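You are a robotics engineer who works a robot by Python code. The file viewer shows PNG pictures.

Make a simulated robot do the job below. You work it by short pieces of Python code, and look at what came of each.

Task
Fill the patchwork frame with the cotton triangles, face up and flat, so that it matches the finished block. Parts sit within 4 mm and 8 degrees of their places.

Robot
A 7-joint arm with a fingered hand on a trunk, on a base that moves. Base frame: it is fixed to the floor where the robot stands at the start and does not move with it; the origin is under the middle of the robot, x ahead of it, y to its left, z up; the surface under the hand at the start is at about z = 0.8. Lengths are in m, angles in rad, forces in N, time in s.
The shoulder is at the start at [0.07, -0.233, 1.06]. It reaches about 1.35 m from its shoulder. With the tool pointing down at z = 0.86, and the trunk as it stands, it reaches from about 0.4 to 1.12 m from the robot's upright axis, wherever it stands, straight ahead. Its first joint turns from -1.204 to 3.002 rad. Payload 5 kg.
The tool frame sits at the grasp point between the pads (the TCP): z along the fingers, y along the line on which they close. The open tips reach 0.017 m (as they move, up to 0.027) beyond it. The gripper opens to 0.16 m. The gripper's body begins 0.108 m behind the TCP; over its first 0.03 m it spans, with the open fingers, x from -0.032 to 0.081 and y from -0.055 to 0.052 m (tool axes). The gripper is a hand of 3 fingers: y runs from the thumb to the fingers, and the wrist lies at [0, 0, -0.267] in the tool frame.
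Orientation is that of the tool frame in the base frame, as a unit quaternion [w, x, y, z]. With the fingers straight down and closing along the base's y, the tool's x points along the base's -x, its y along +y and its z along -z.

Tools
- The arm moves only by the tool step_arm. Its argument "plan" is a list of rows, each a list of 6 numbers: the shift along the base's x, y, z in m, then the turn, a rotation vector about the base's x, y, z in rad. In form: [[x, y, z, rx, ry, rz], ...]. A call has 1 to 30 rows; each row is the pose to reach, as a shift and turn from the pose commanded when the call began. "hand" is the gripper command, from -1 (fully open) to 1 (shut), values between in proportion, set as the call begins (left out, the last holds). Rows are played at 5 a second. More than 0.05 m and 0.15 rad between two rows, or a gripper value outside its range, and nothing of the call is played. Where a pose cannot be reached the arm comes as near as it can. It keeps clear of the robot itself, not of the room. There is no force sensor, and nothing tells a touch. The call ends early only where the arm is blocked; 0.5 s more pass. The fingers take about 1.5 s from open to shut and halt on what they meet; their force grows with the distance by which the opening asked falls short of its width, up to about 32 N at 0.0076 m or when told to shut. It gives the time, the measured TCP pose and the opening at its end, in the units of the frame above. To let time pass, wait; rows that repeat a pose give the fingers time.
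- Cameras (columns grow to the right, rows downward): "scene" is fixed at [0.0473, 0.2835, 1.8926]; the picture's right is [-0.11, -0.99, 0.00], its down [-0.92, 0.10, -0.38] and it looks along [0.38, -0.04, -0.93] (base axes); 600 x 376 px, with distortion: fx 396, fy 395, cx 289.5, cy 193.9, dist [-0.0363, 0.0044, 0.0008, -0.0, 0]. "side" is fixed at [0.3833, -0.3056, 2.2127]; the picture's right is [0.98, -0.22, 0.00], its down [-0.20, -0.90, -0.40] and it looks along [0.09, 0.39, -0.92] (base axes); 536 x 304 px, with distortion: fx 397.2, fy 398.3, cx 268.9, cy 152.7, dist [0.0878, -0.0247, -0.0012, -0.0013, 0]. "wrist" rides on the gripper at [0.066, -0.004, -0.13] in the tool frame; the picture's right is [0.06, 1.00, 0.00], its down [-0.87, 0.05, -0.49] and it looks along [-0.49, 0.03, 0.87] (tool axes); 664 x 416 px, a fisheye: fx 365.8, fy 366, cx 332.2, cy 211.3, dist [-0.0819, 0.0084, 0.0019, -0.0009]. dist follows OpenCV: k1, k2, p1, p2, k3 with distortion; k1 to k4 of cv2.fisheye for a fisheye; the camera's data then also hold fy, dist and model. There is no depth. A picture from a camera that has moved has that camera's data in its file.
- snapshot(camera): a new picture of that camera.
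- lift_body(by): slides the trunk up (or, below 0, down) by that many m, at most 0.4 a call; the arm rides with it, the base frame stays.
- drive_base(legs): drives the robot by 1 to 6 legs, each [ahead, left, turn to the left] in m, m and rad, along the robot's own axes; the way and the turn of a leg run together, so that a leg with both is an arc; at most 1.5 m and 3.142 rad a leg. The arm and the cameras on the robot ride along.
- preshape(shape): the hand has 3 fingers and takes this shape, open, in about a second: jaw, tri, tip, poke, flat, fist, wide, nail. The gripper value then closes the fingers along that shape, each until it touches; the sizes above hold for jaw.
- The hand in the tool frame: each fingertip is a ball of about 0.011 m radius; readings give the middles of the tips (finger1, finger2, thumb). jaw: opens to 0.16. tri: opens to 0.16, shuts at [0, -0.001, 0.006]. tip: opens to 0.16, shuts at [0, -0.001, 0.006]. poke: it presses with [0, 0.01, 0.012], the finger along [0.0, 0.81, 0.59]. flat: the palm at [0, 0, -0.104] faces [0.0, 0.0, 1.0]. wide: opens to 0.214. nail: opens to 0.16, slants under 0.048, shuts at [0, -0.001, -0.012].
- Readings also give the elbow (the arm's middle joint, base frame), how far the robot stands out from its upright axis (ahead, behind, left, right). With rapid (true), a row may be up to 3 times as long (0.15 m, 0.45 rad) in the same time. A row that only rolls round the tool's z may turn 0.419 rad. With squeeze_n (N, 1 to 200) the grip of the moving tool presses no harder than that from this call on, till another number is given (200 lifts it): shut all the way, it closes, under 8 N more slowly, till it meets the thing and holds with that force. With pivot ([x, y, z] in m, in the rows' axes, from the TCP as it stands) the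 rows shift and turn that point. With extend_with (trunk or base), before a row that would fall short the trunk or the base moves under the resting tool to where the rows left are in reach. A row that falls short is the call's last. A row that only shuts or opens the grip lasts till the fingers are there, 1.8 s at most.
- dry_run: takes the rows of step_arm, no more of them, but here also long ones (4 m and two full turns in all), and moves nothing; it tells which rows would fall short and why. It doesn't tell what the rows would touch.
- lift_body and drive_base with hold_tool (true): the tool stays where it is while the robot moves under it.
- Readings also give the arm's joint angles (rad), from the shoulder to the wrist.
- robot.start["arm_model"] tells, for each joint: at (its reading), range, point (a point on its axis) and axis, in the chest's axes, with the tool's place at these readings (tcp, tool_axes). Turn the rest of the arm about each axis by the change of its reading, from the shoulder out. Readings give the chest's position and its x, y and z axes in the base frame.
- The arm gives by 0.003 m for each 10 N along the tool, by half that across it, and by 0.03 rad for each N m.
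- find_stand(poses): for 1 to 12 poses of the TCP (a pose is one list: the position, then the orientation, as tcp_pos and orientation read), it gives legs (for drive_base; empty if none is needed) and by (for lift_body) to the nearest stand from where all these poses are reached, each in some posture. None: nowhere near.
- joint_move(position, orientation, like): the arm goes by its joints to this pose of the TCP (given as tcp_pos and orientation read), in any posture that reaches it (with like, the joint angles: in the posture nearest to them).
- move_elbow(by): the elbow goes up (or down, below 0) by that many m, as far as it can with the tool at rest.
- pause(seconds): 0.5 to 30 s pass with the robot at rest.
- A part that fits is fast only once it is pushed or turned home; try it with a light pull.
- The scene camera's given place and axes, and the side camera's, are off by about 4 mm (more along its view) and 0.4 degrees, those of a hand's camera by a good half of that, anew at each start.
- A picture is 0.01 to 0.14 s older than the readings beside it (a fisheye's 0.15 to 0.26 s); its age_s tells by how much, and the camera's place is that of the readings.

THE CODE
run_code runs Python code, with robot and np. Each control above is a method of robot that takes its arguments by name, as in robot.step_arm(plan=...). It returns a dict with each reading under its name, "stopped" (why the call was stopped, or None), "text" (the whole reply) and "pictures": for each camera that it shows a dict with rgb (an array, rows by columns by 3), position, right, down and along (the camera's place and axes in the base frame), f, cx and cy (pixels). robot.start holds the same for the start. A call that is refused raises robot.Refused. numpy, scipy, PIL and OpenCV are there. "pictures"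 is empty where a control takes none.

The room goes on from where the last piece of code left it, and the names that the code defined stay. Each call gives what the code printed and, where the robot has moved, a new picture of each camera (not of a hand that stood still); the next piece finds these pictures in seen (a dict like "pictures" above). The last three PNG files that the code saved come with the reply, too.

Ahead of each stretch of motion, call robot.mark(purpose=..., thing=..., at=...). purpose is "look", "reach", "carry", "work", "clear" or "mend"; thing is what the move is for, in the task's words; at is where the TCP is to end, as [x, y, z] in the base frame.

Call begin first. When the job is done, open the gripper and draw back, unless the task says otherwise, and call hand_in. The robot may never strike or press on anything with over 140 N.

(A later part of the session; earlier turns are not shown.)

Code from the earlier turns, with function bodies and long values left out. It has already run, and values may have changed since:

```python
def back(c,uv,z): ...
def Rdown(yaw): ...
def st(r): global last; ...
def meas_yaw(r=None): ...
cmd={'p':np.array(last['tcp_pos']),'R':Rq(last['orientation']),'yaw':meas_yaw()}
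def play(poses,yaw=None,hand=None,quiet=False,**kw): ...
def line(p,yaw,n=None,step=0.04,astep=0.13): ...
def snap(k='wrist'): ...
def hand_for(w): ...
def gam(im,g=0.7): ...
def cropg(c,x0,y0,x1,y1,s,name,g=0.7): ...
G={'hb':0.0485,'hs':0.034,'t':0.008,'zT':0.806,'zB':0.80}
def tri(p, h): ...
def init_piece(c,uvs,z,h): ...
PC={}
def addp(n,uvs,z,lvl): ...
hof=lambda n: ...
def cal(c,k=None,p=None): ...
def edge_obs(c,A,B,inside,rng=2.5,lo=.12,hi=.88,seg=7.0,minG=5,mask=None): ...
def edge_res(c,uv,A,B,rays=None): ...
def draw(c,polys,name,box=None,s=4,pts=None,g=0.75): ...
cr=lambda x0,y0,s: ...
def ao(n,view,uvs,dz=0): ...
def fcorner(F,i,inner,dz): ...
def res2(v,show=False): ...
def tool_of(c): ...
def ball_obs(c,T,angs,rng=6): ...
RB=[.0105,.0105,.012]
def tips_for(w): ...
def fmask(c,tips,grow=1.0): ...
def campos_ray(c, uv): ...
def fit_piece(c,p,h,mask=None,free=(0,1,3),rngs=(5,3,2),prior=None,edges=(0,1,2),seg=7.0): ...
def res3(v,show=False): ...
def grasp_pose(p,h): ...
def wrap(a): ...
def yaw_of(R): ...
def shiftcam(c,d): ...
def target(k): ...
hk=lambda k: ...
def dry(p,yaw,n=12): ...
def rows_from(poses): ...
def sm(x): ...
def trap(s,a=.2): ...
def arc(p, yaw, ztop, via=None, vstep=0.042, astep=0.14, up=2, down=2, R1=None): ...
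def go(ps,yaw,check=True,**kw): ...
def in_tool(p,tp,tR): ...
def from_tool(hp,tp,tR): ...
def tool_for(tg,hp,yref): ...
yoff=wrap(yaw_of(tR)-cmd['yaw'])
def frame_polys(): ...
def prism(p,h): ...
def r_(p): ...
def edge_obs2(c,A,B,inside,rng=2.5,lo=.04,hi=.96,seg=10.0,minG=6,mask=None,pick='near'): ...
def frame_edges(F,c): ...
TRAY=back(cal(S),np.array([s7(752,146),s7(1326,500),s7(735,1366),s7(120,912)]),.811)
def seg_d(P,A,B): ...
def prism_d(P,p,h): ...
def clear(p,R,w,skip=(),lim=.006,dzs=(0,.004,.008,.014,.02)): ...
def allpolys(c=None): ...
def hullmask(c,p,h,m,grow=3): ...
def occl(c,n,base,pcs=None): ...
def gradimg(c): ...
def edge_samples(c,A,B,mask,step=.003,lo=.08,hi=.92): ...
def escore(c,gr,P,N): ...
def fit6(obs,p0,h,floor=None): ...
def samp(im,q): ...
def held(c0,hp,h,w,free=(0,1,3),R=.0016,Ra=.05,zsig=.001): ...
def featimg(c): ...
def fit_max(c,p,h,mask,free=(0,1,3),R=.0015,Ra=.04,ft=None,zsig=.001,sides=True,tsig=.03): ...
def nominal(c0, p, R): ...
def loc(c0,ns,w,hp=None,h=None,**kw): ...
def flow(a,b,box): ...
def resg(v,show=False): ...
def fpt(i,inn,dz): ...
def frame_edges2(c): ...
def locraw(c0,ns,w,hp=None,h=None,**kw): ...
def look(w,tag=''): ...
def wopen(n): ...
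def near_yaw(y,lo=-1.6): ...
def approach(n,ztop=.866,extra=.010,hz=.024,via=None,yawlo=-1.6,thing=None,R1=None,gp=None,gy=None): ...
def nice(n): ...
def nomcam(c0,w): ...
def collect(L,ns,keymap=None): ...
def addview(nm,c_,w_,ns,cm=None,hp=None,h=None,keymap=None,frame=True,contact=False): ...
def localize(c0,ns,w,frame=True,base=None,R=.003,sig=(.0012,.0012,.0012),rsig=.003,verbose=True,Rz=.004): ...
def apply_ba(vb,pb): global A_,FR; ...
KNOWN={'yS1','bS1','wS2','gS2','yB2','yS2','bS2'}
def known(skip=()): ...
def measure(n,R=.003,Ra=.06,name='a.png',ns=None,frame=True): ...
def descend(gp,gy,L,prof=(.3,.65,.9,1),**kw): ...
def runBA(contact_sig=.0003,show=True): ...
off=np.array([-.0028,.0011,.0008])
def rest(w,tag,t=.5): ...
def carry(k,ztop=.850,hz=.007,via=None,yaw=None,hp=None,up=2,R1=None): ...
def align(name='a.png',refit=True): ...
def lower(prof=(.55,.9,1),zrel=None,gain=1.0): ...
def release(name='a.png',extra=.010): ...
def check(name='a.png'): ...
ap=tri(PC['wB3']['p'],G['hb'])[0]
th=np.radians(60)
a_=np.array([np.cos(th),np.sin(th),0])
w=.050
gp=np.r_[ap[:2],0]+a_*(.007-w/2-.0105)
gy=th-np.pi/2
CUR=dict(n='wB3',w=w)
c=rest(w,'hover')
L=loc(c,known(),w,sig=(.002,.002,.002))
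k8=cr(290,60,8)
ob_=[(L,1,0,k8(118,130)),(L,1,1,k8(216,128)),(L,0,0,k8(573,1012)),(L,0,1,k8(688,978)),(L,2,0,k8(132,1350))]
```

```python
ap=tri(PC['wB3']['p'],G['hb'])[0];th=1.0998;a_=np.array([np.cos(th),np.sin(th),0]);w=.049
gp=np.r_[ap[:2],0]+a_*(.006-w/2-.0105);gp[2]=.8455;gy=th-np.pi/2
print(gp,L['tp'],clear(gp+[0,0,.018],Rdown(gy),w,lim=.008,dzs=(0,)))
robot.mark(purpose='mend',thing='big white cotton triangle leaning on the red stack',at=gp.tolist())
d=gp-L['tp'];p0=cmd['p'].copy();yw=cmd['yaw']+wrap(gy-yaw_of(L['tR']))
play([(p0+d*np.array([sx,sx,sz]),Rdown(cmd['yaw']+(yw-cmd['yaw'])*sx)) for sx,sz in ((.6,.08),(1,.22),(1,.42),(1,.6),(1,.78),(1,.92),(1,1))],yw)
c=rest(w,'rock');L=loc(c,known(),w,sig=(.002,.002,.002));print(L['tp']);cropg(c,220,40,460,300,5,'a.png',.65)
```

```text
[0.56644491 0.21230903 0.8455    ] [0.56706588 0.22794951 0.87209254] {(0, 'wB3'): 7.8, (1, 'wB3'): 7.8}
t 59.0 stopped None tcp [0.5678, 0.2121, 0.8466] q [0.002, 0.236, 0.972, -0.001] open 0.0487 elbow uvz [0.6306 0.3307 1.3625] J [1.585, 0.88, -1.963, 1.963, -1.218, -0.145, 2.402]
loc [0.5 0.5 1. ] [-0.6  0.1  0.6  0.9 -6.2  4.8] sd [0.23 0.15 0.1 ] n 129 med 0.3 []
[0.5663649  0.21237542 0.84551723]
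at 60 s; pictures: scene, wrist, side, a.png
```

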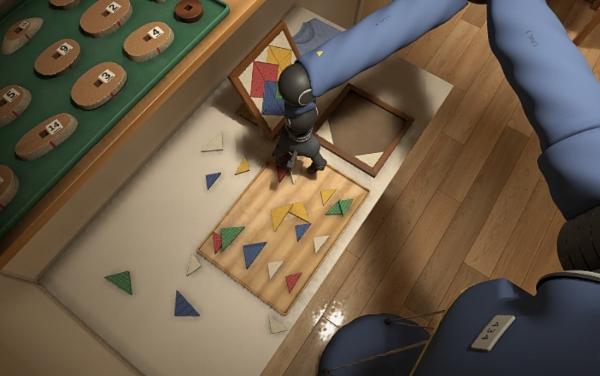

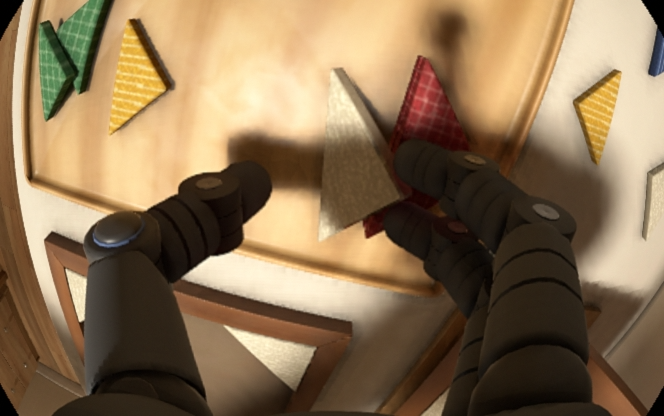

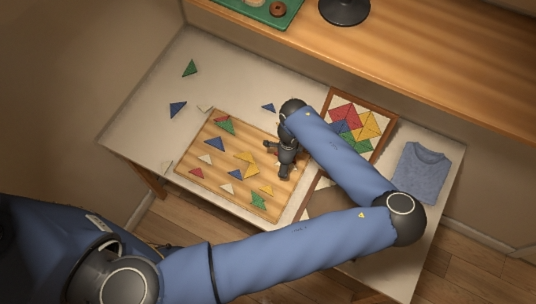

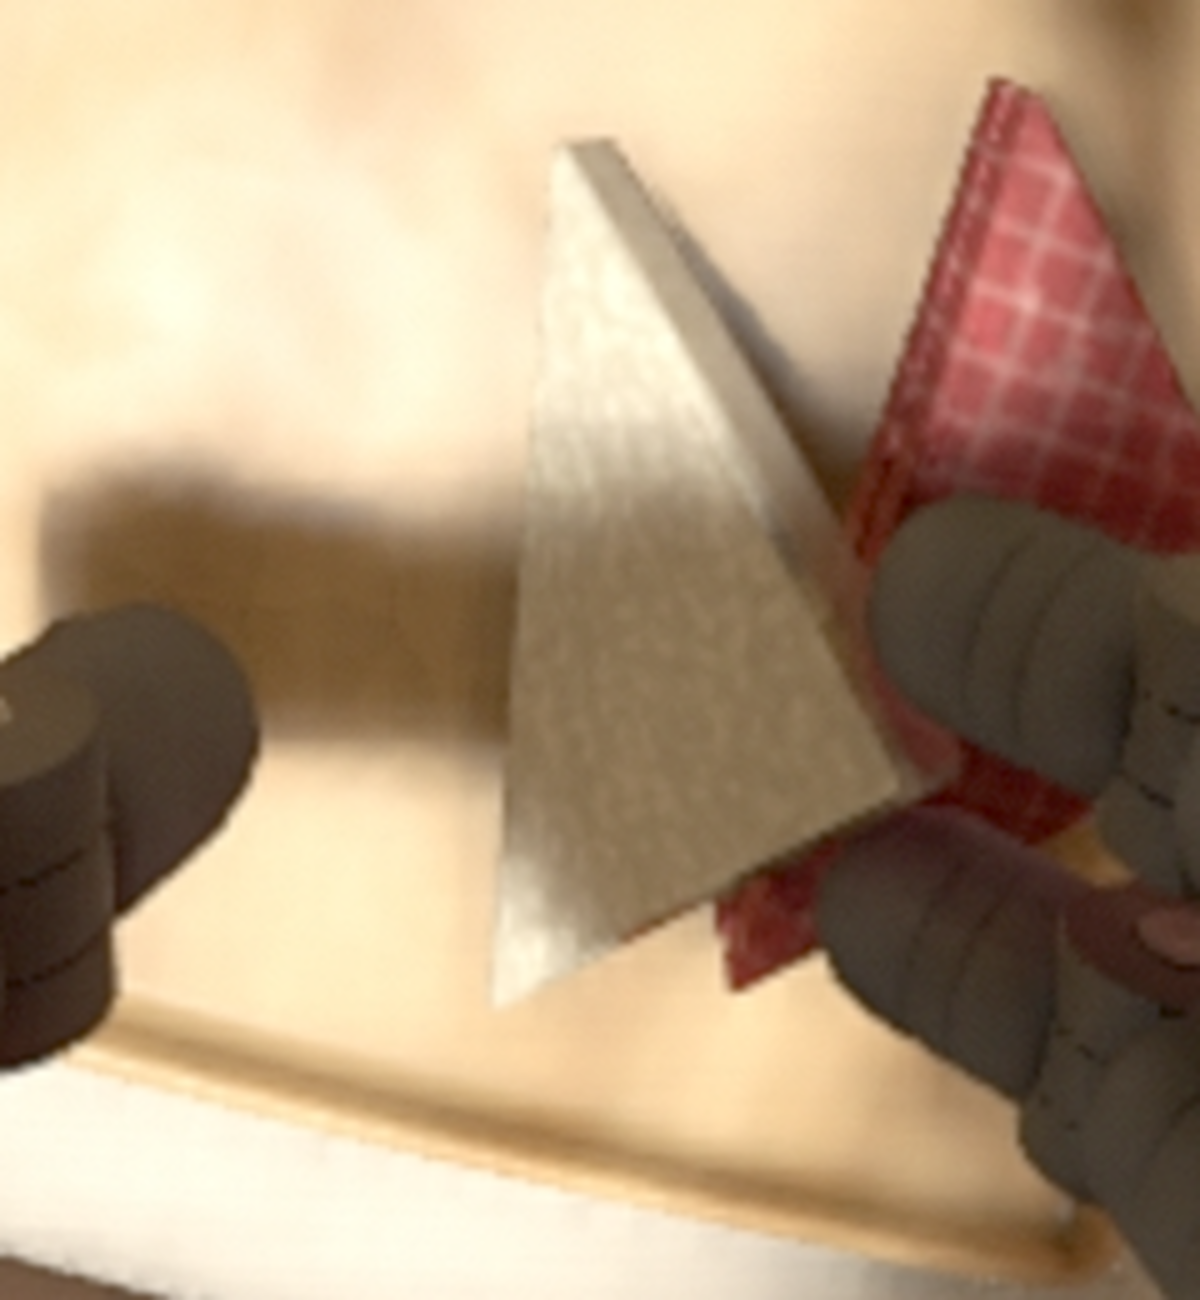

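```python
k5=cr(220,40,5)
ob_=[(L,1,0,k5(557,142)),(L,1,1,k5(612,138)),(L,0,0,k5(900,790)),(L,0,1,k5(962,772)),(L,2,0,k5(490,1010))]
PC['wB3']['p']=fit6(ob_,PC['wB3']['p'],G['hb'],.8043)
print(clear(L['tp'],L['tR'],w,lim=.008,dzs=(0,)),L['tp']+tips_for(w)@L['tR'].T)
draw(L,allpolys(L)+[prism(PC['wB3']['p'],G['hb'])[1]],'a.png',(220,40,500,300),5);
```

```text
[ 0.5636  0.2095  0.811   1.089  -0.     -0.8217] [-2.6 -0.7  5.  -0.3 -0.9  3.6  1.1 -0.8 -0.   1.  -0.6]
[[[0.5787, 0.2384, 0.8461], [0.5211, 0.2317, 0.811], [0.606, 0.1873, 0.811]], [[0.5821, 0.2449, 0.8392], [0.5246, 0.2382, 0.8041], [0.6095, 0.1938, 0.8041]]]
{(0, 'rB1'): 4.1, (0, 'wB3'): -1.1, (1, 'rB1'): 4.2, (1, 'wB3'): 0.2} [[0.56888469 0.25037962 0.83906886]
 [0.59563039 0.23679122 0.83922042]
 [0.5498636  0.17983909 0.84038458]]
at 60 s; pictures: a.png
```

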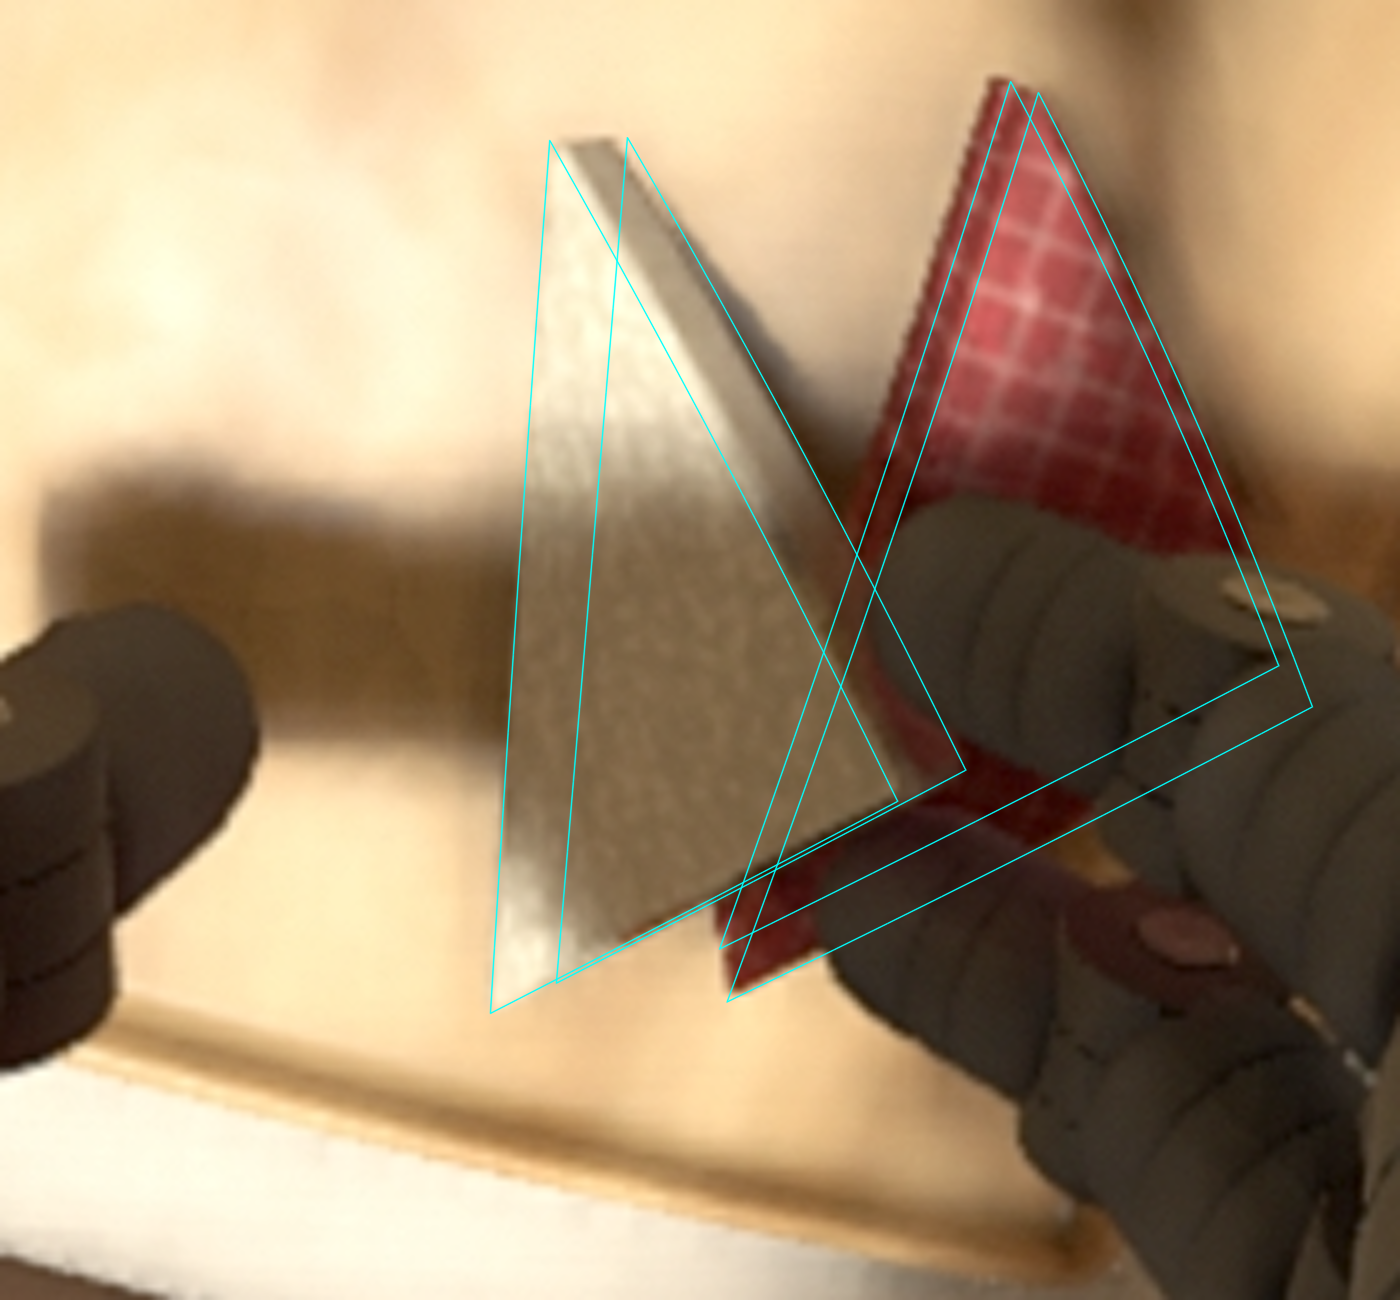

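```python
print(cmd,off,yoff,G,RB)
print(TRAY)
for n,v_ in PC.items(): print(n,np.round(v_['p'],4),v_.get('lvl'),v_.get('in'),n in KNOWN)
print(last['text'] if isinstance(last,dict) and 'text' in last else last)
print(CUR.keys())
c=snap('wrist'); draw(c,[], 'a.png',None,2)
c2=snap('side'); cropg(c2,200,100,400,260,6,'b.png')
c3=snap('scene'); cropg(c3,200,120,440,330,5,'c.png')
```

```text
{'p': array([0.56978345, 0.21122199, 0.84410746]), 'R': Rotation.from_matrix(array([[-0.89021794,  0.45553488,  0.        ],
                            [ 0.45553488,  0.89021794,  0.        ],
                            [ 0.        ,  0.        , -1.        ]])), 'yaw': np.float64(-0.47297296050835835)} [-0.0028  0.0011  0.0008] -0.0018824477296082165 {'hb': np.float64(0.04789703706427266), 'hs': np.float64(0.03344846166531562), 't': np.float64(0.01010408224065364), 'zT': np.float64(0.8144043369664311), 'zB': np.float64(0.8089896196647266), 'zF': np.float64(0.81283757128001), 'z0': np.float64(0.798885537424073)} [0.0105, 0.0105, 0.012]
[[0.67114272 0.23757897 0.811     ]
 [0.47626944 0.01243971 0.811     ]
 [0.1493999  0.29335207 0.811     ]
 [0.34710257 0.52173248 0.811     ]]
rB1 [0.5684 0.2439 0.8245 0.9077 0.     0.    ] T2 None False
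yB1 [0.4176 0.2716 0.817  0.912  0.     0.    ] None None False
yB2 [ 0.4263  0.2389  0.8144 -0.606   0.      0.    ] T None True
gB1 [0.3697 0.4169 0.817  0.781  0.     0.    ] None None False
bB1 [0.3154 0.3555 0.8144 0.8782 0.     0.    ] T None False
rS1 [ 0.3642  0.4734  0.8144 -1.5132  0.      0.    ] T None False
rS2 [0.23   0.2553 0.8144 0.9444 0.     0.    ] T None False
wS1 [0.2704 0.3034 0.8144 0.8677 0.     0.    ] T None False
wS2 [0.3316 0.1697 0.8144 0.8031 0.     0.    ] T None True
bS1 [0.3719 0.2162 0.8144 0.8446 0.     0.    ] T None True
yS1 [0.4703 0.1314 0.8144 0.8302 0.     0.    ] T None True
gS1 [ 0.4306  0.0831  0.8178  0.9256  0.159  -0.2009] None None False
gS2 [ 0.4413  0.1275  0.8144 -2.4275  0.      0.    ] T None True
wB4 [ 0.697   0.4742  0.809  -2.3346  0.      0.    ] B None False
yS2 [ 0.6021  0.3906  0.809  -2.1068  0.      0.    ] B None True
bS2 [0.558  0.4688 0.809  0.898  0.     0.    ] B None True
wS3 [ 0.3109  0.5423  0.809  -1.8301  0.      0.    ] B None False
wS4 [0.1328 0.312  0.809  2.4235 0.     0.    ] B None False
gB2 [ 0.2675  0.7377  0.809  -0.6127  0.      0.    ] B None False
bB2 [0.2064 0.5465 0.809  2.2772 0.     0.    ] B None False
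wB3 [ 0.5636  0.2095  0.811   1.089  -0.     -0.8217] None None False
wB1 [0.6931 0.0997 0.8128 1.6387 0.     0.    ] None wFL False
wB2 [ 0.601  -0.0076  0.8128 -3.0817  0.      0.    ] None wNL False
rB2 [0.5684 0.2439 0.8144 0.9077 0.     0.    ] T None False
time_s: 59.5
tcp_pos: [0.5681, 0.2123, 0.8462]
orientation: [0.002, 0.236, 0.972, -0.001]
opening: 0.0487
shape: jaw
fingertips: [[0.0151, 0.0362, 0.0068], [-0.0149, 0.0346, 0.007], [0.0004, -0.0371, 0.0048]]
joint angles: [1.583, 0.88, -1.963, 1.963, -1.218, -0.145, 2.4]
elbow: [0.6936, -0.1616, 1.3644]
trunk travel left (down, up): [-0.761, 0.179]
robot x, y, heading: [-0.0914, -0.0874, 0.863]
stands out: [0.742, 0.28, 0.28, 0.744]
chest position: [-0.0839, -0.0904, 1.372]
chest axes: [[0.6468, 0.7626, -0.0042], [-0.7626, 0.6468, 0.0046], [0.0062, 0.0002, 1.0]]
dict_keys(['n', 'w', 'L'])
at 60 s; pictures: a.png, b.png, c.png
```

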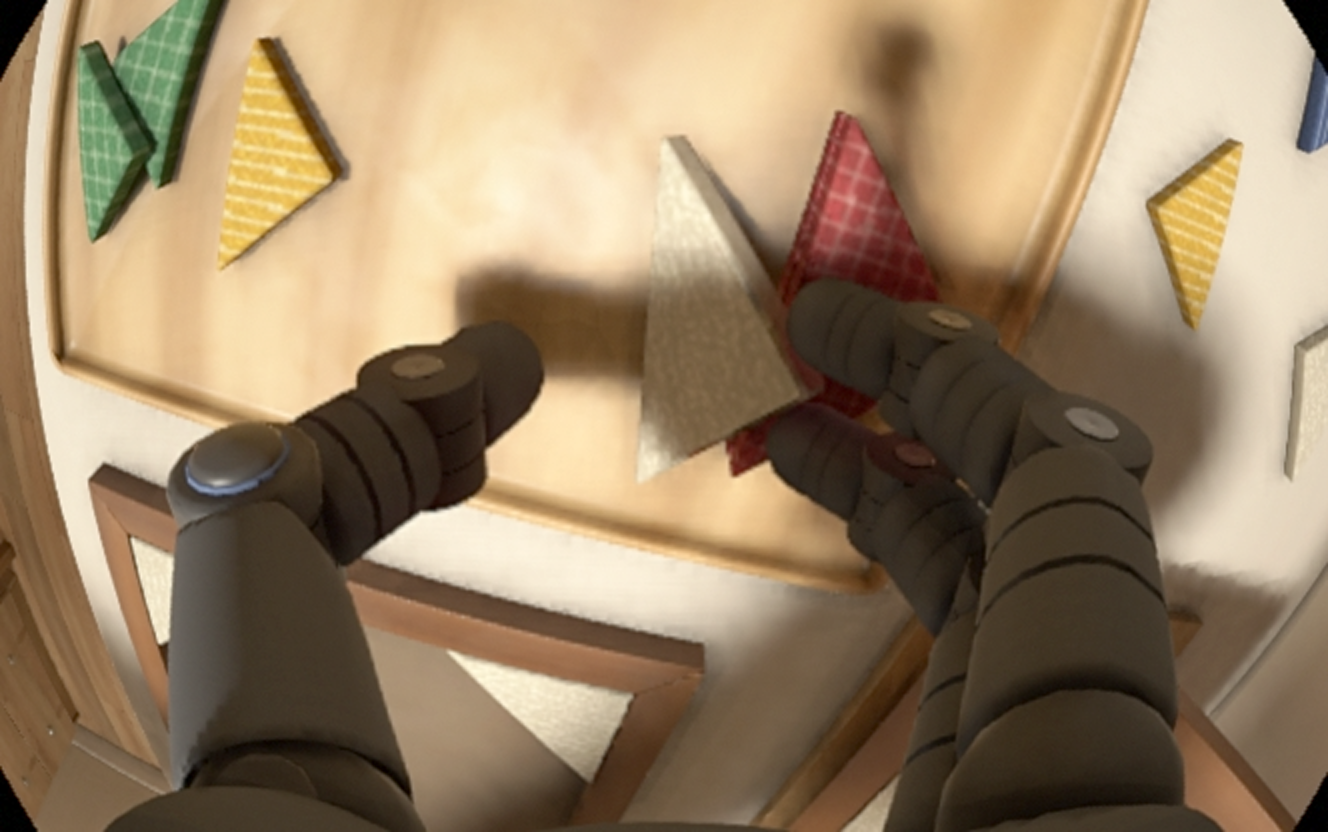

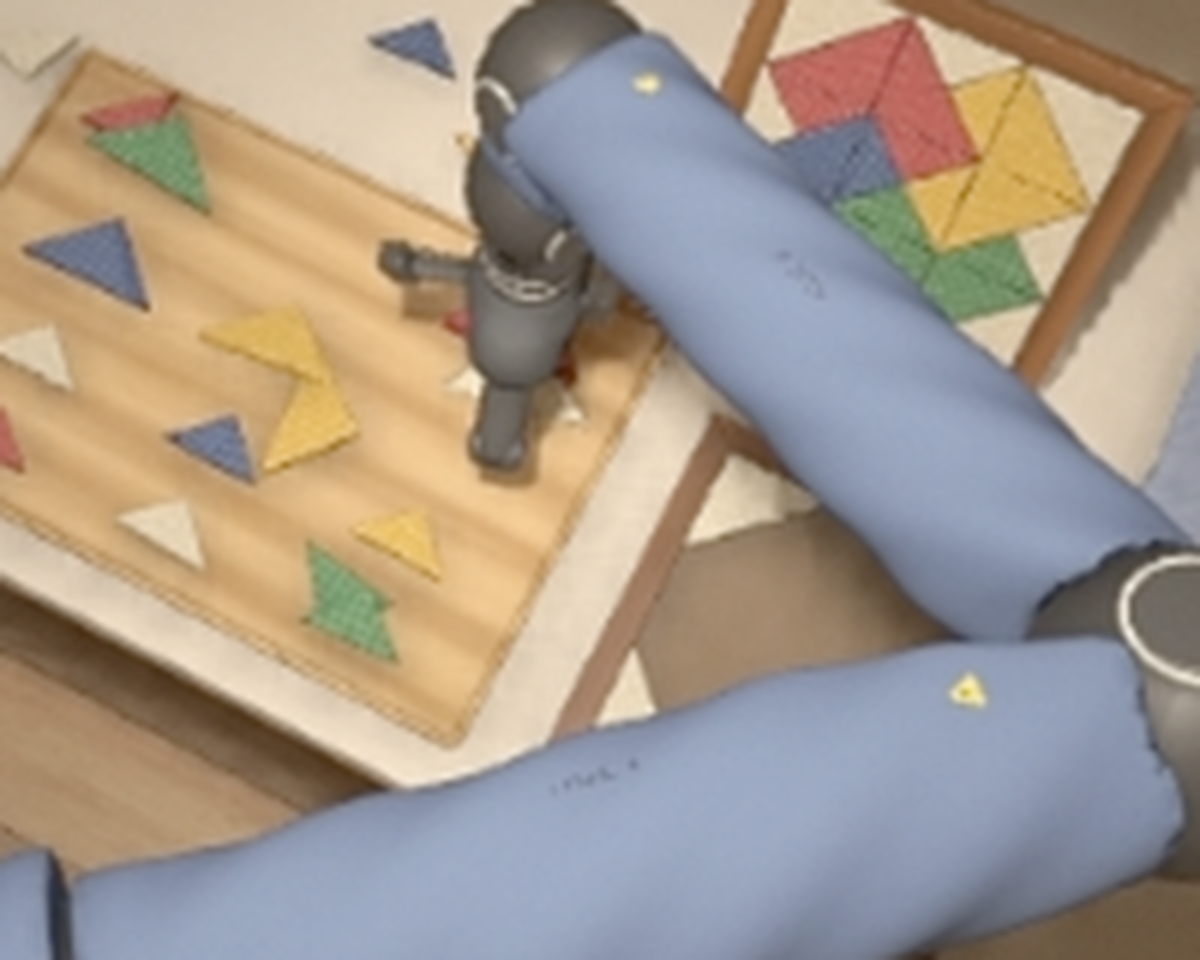

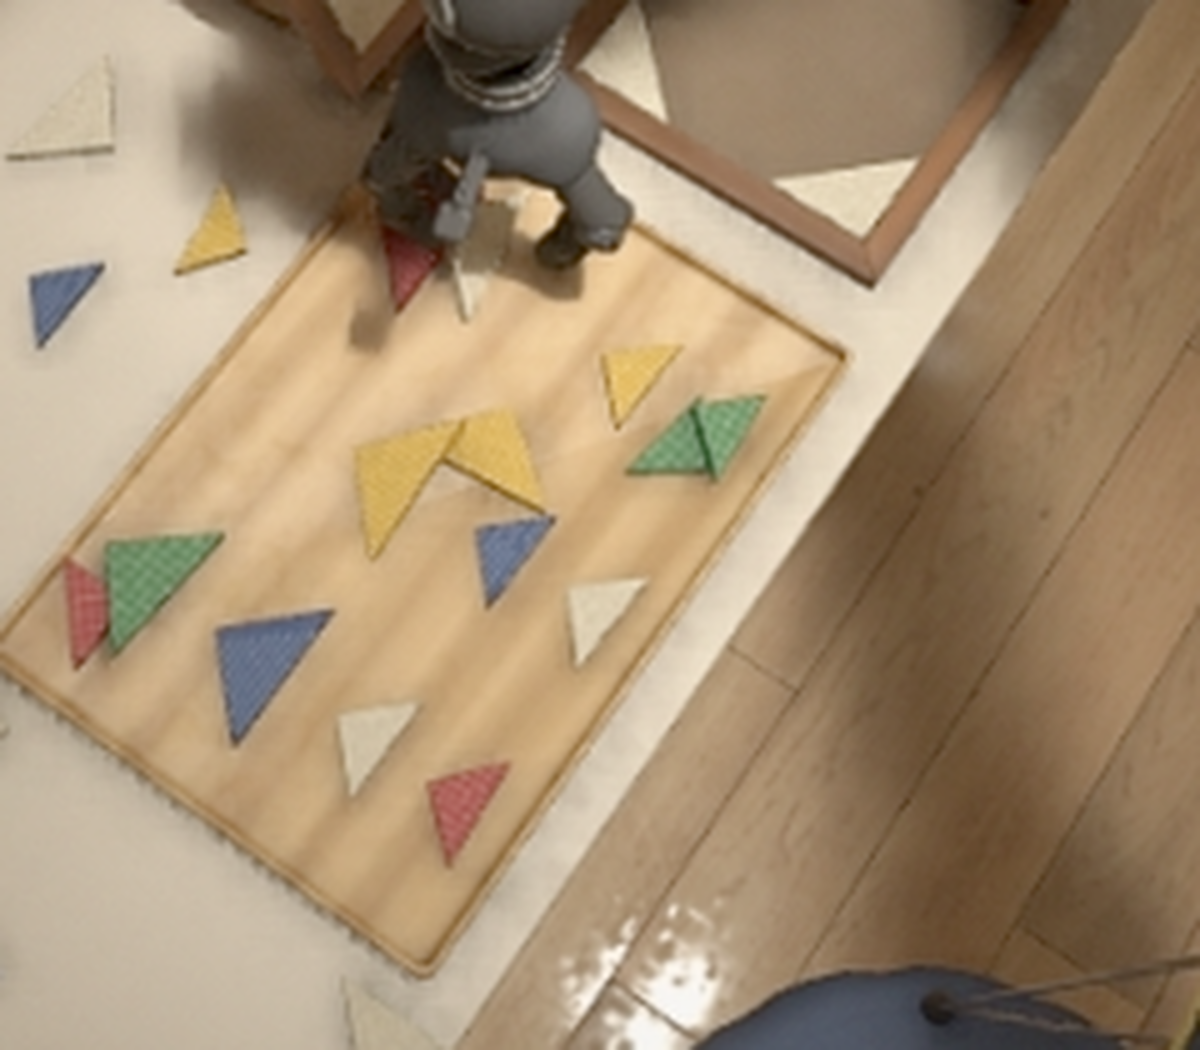

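```python
p0=cmd['p'].copy();y0=cmd['yaw']
d63=np.array([np.cos(1.089),np.sin(1.089),0]);d52=np.array([np.cos(.93),np.sin(.93),0]);Z=np.array([0,0,1.])
A=p0+d63*-.0091+Z*.0107
ps=[(p0+d63*.0005+Z*.003,Rdown(y0)),(p0+d63*-.004+Z*.0078,Rdown(y0)),(A,Rdown(y0))]
for s in (.2,.45,.75,1):
    ps.append((A+d52*-.014*s+Z*-.0127*s,Rdown(y0)))
robot.mark(purpose='mend',thing='large white triangle that leans on the red ones',at=(ps[-1][0]+off).tolist())
r=play(ps,y0)
c=rest(r['opening'],'mend')
L=loc(c,known(('wB3',)),r['opening']);print(L['tp'])
draw(L,allpolys(L),'a.png',(150,0,560,340),3)
cropg(c,250,30,500,280,5,'b.png')
```

```text
t 61.3 stopped None tcp [0.5563, 0.1932, 0.8443] q [0.002, 0.236, 0.972, -0.001] open 0.0486 elbow uvz [0.6398 0.3226 1.3628] J [1.581, 0.904, -1.972, 2.012, -1.216, -0.168, 2.423]
loc [1. 1. 1.] [ 0.1  0.5  0.8 -0.  -4.7  3.2] sd [0.17 0.14 0.13] n 131 med 0.27 []
[0.55453263 0.19357992 0.8437025 ]
at 62 s; pictures: scene, wrist, side, a.png, b.png
```

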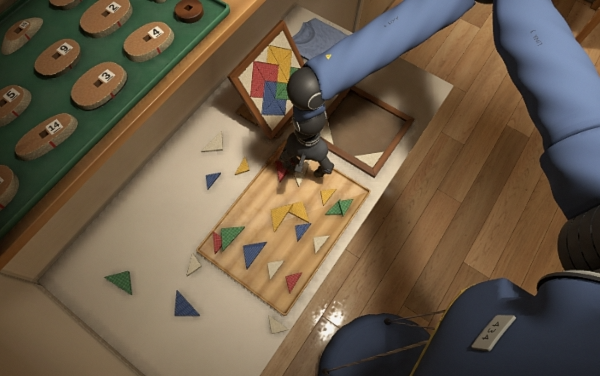

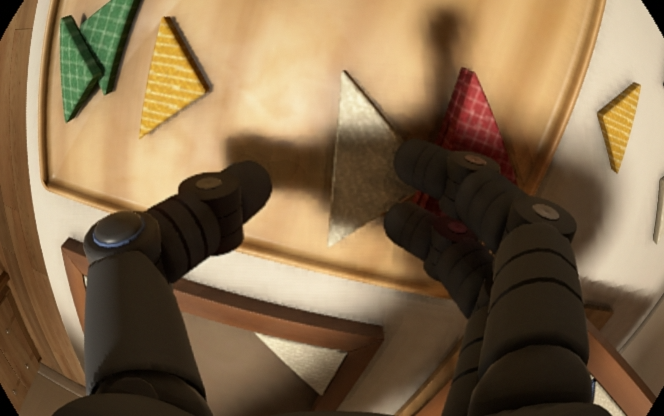

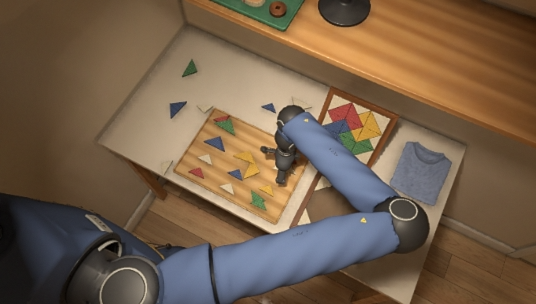

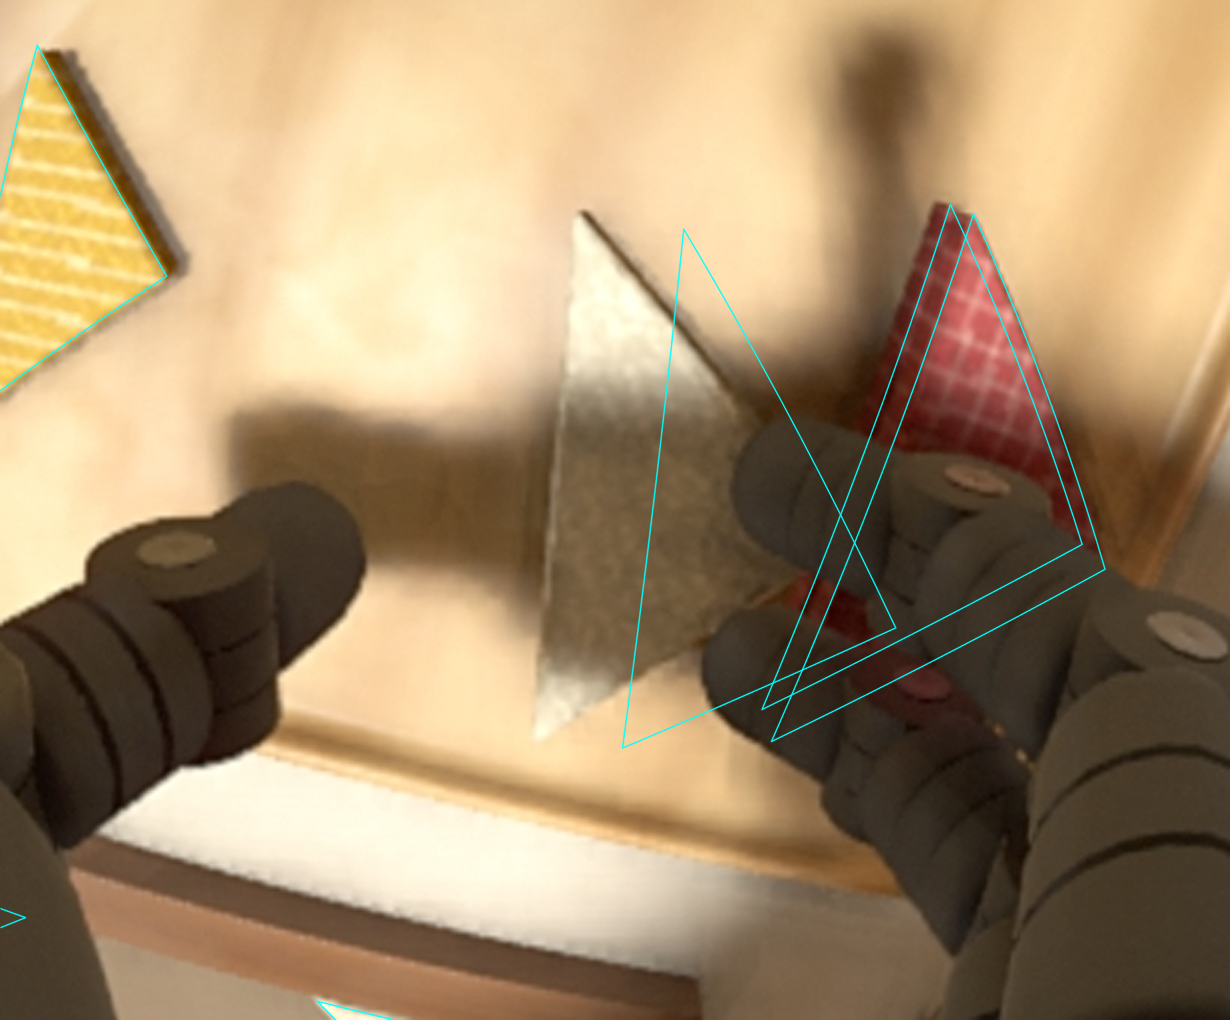

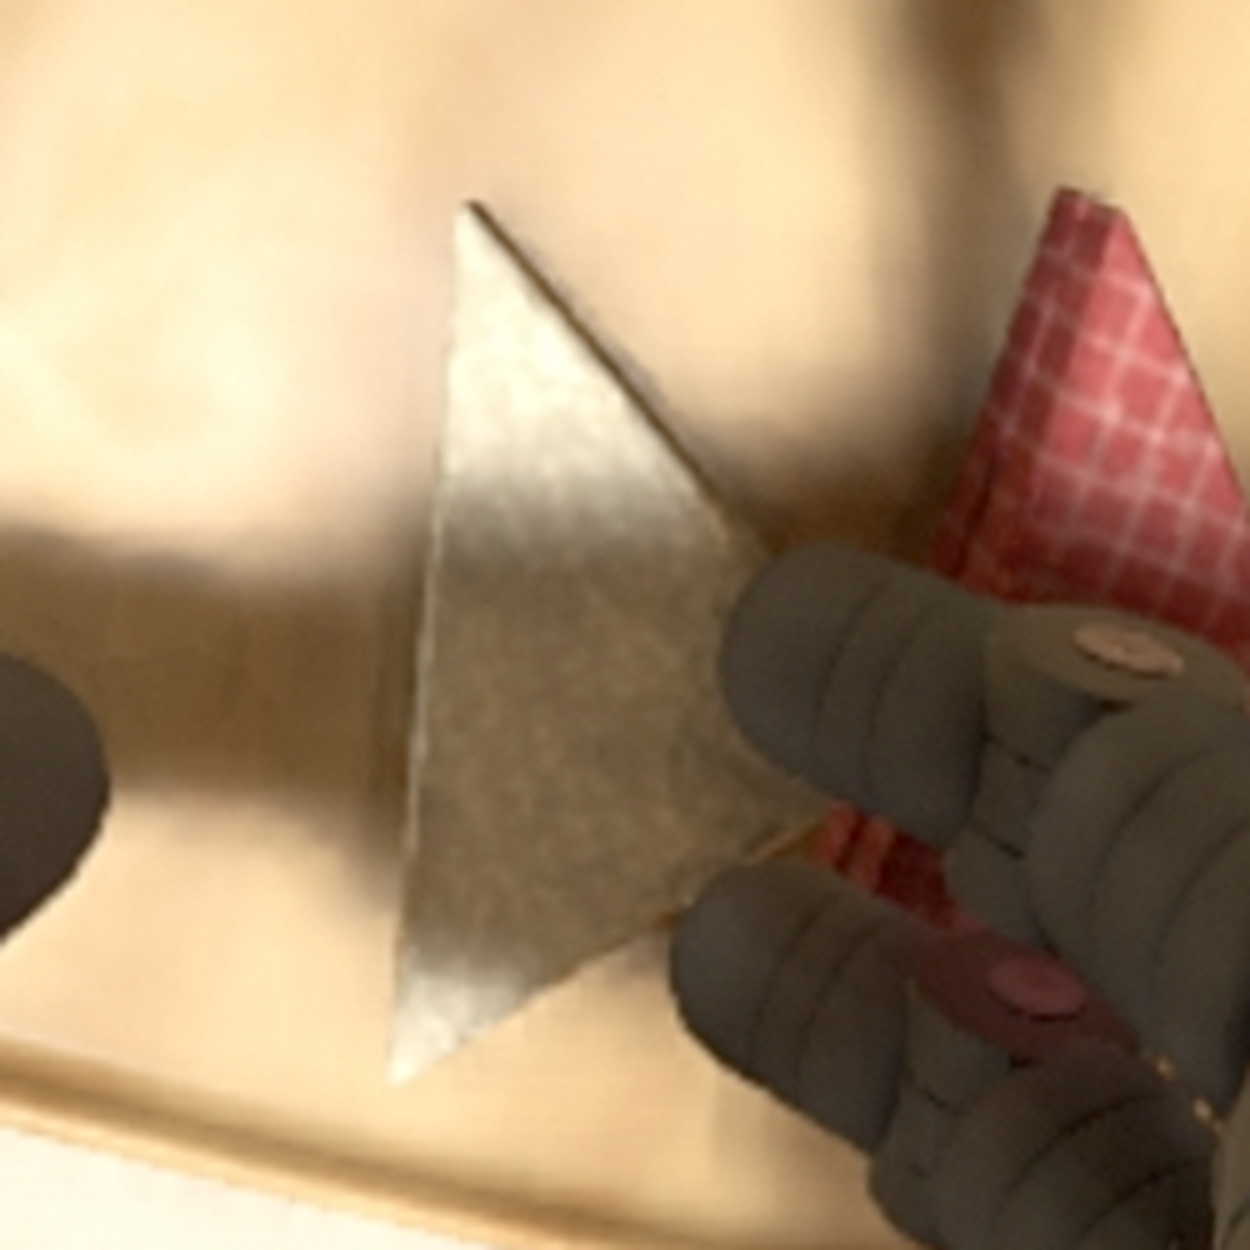

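```python
best=None
for tl in (-.35,-.45,-.55,-.65):
    z=.8043+G['t']*np.cos(tl)
    f=cr(250,30,5);a=back(L,f(460,208),z);b=back(L,f(392,1088),z);m=(a+b)/2;d=b-a;ang=np.arctan2(d[1],d[0])+np.pi/2
    p=np.r_[m,ang,0,tl];q,e,k=fit_max(L,p,G['hb'],L['base'],R=.0008,Ra=.02,free=(0,1,3,5),tsig=.1)
    print(tl,np.linalg.norm(d),np.round(q,4),e,k)
    if best is None or e>best[0]: best=(e,q)
PC['wB3']['p']=best[1];print(np.round(prism(best[1],G['hb']),4))
draw(L,[tri(best[1],G['hb']),prism(best[1],G['hb'])[1]],'a.png',(250,30,500,280),4)
print([np.round(L['tp']+L['tR']@T,4) for T in tips_for(.0486)])
```

```text
-0.35 0.09477347838033312 [ 0.5545  0.1951  0.8138  1.0781  0.     -0.1502] 0.29727145891086904 [76, 88, 32]
-0.45 0.09500111128693393 [ 0.5545  0.1951  0.8134  1.0793  0.     -0.1598] 0.2943897289589885 [74, 88, 33]
-0.55 0.09528135753369274 [ 0.5547  0.195   0.8129  1.0783  0.     -0.1759] 0.2875008253474695 [74, 88, 34]
-0.65 0.09561141699274935 [ 0.5533  0.1956  0.8123  1.0827  0.     -0.6687] 0.21956309857551884 [74, 88, 36]
[[[0.5769 0.2368 0.821 ]
  [0.5123 0.2177 0.8138]
  [0.5967 0.1724 0.8138]]

 [[0.5776 0.2381 0.811 ]
  [0.513  0.2191 0.8038]
  [0.5974 0.1737 0.8038]]]
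[array([0.557 , 0.2314, 0.8372]), array([0.5837, 0.2178, 0.8373]), array([0.5381, 0.1612, 0.8386])]
at 62 s; pictures: a.png
```

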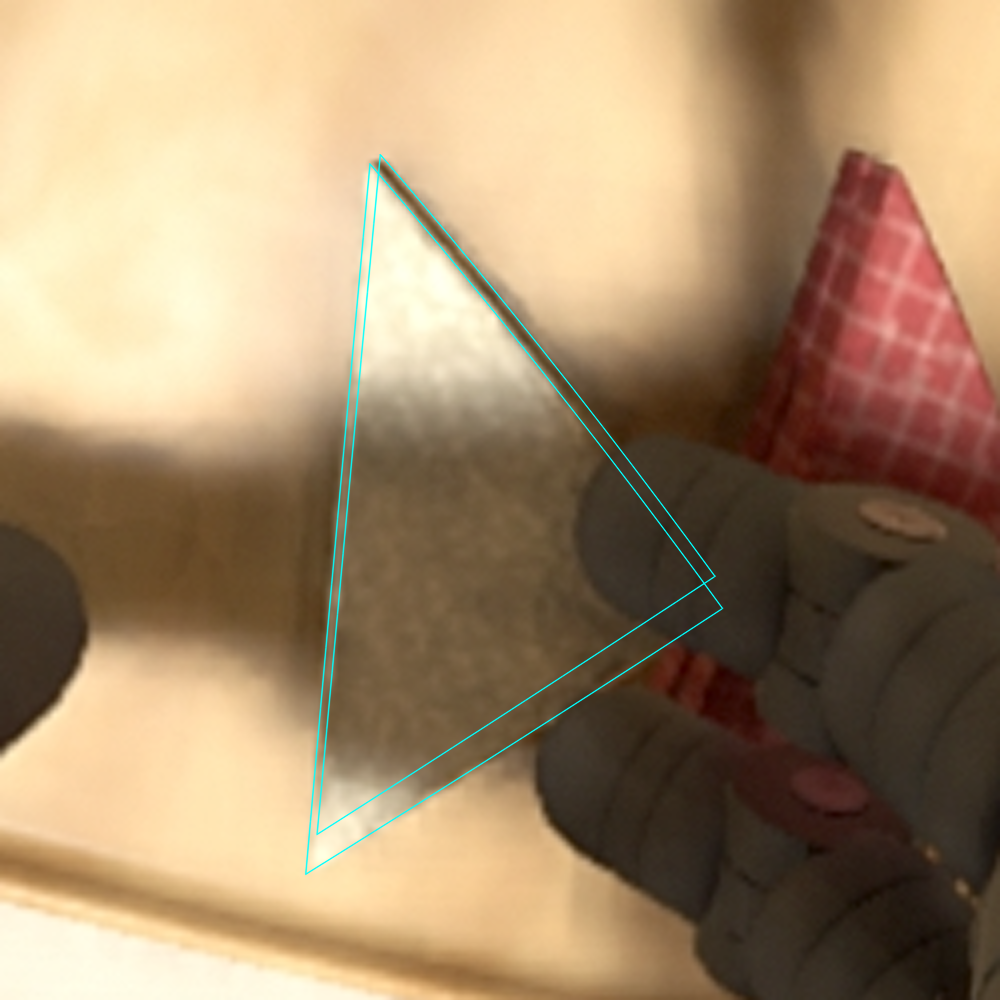

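```python
p0=cmd['p'].copy();y0=cmd['yaw'];dz=.8320-L['tp'][2];dd=np.array([np.cos(np.radians(224)),np.sin(np.radians(224)),0])
ps=[(p0+Z*dz*.5,Rdown(y0)),(p0+Z*dz*.85+dd*.001,Rdown(y0)),(p0+Z*dz+dd*.004,Rdown(y0))]
for s in (.010,.017,.024,.028): ps.append((p0+Z*dz+dd*s,Rdown(y0)))
robot.mark(purpose='mend',thing='large white triangle, slid clear of the red ones',at=(ps[-1][0]+off).tolist())
r=play(ps,y0)
c=rest(r['opening'],'mend');print(r['fingertips'])
L=loc(c,known(('wB3',)),r['opening']);print(L['tp'])
p=PC['wB3']['p'].copy();p[:3]+=dd*.025;p[2]=G['zT'];p[4:]=0
q,e,k=fit_max(L,p,G['hb'],L['base'],R=.005,Ra=.1);print(np.round(q,4),e,k);PC['wB3']['p']=q
draw(L,allpolys(L),'a.png',(150,0,560,340),3)
```

```text
t 63.8 stopped None tcp [0.5355, 0.1738, 0.8332] q [0.003, 0.235, 0.972, 0.001] open 0.0495 elbow uvz [0.6445 0.3134 1.3535] J [1.557, 0.923, -1.977, 2.065, -1.206, -0.213, 2.449]
[[0.0153, 0.0343, 0.0057], [-0.0151, 0.0366, 0.0063], [0.0004, -0.0371, 0.0048]]
loc [1.  1.5 2. ] [ 1.1  0.9  1.5  5.1 -3.7  3.7] sd [0.13 0.13 0.17] n 128 med 0.24 []
[0.5353429  0.17444598 0.8327052 ]
[0.5375 0.1824 0.8144 0.9953 0.     0.    ] 0.06719595580257831 [72, 176, 29]
at 64 s; pictures: scene, wrist, side, a.png
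```

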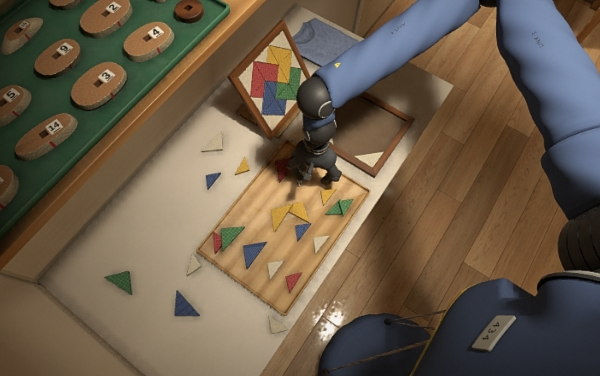

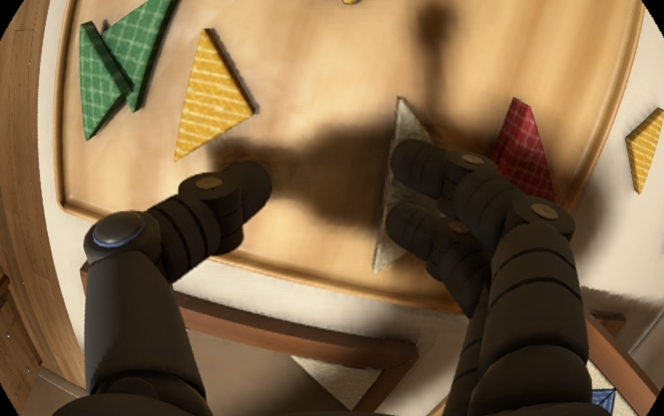

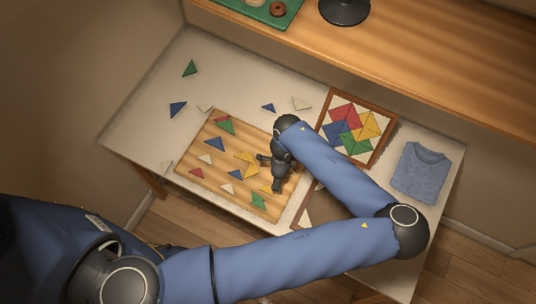

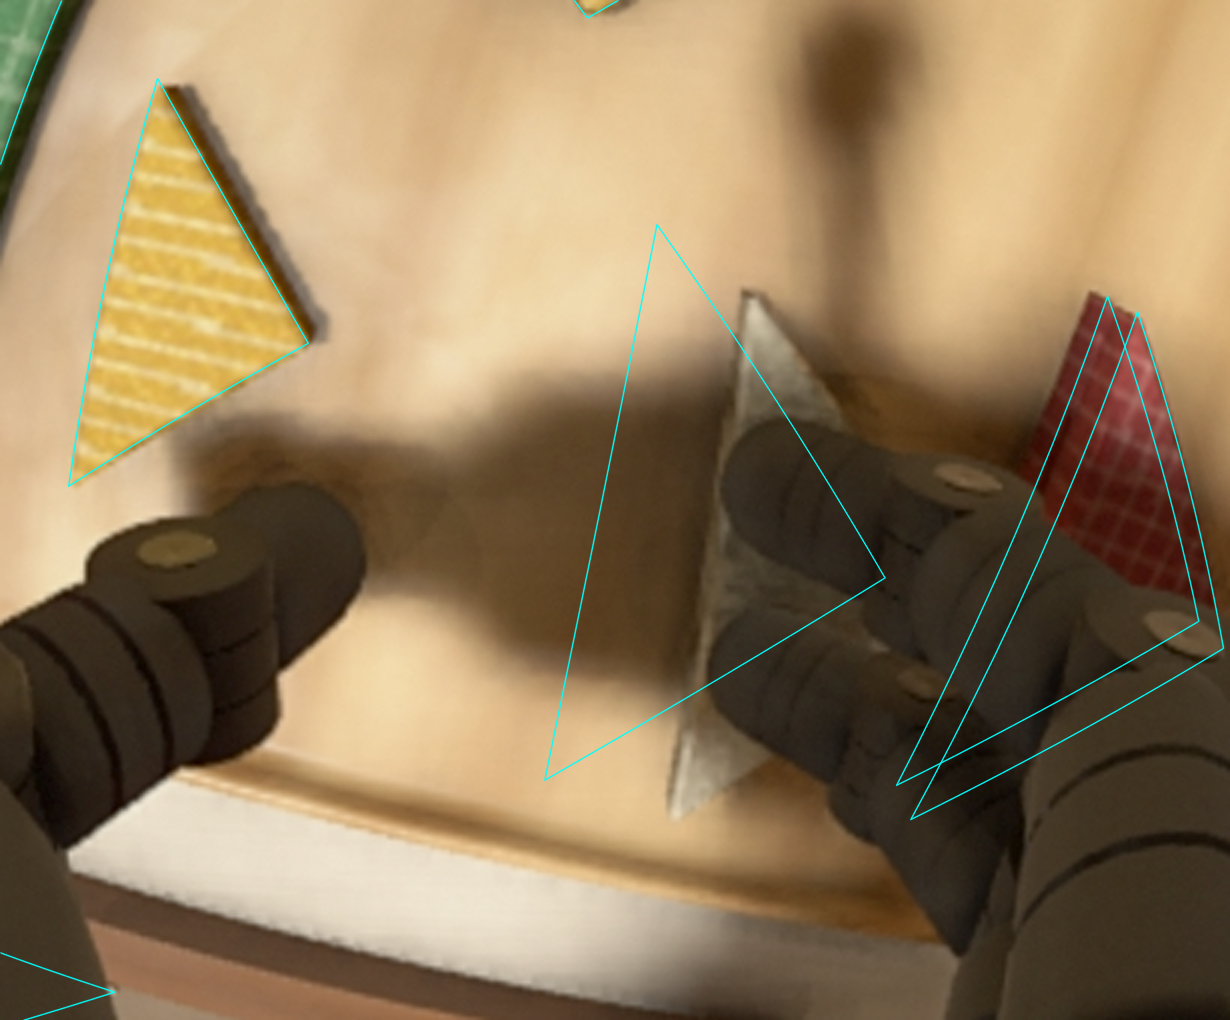

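```python
for tl in (0,-.08,-.16):
    p=np.array([.5545,.1951,G['zT'],1.078,0,tl])
    q,e,k=fit_max(L,p,G['hb'],L['base'],R=.003,Ra=.06,free=(0,1,3,5),tsig=.1);print(np.round(q,4),e,k)
p=np.array([.5545,.1951,G['zT'],1.078,0,0]);q,e,k=fit_max(L,p,G['hb'],L['base'],R=.003,Ra=.06);print(np.round(q,4),e,k);PC['wB3']['p']=q
print(np.round(tri(q,G['hb']),4))
qr,e,k=fit_max(L,PC['rB1']['p'],G['hb'],L['base'],R=.002,Ra=.04);print(np.round(qr,4),e,k)
draw(L,[tri(q,G['hb']),tri(qr,G['hb'])],'a.png',(340,70,580,300),5)
cropg(seen['side'],255,140,325,200,16,'b.png')
cropg(seen['scene'],265,140,335,200,16,'c.png')
```

```text
[ 0.554   0.195   0.8144  1.0871  0.     -0.0533] 0.2544399016170588 [21, 139, 13]
[ 0.554   0.1949  0.8144  1.0867  0.     -0.0553] 0.25916738730960875 [21, 127, 14]
[ 0.5543  0.1938  0.8144  1.0669  0.     -0.1875] 0.2693626629138486 [45, 117, 14]
[0.5544 0.1951 0.8144 1.0874 0.     0.    ] 0.24271366757477608 [21, 139, 13]
[[0.5766 0.2375 0.8144]
 [0.5119 0.2173 0.8144]
 [0.5968 0.1728 0.8144]]
[0.5683 0.2442 0.8245 0.9098 0.     0.    ] 0.2733400573671645 [59, 63, 0]
at 64 s; pictures: a.png, b.png, c.png
```

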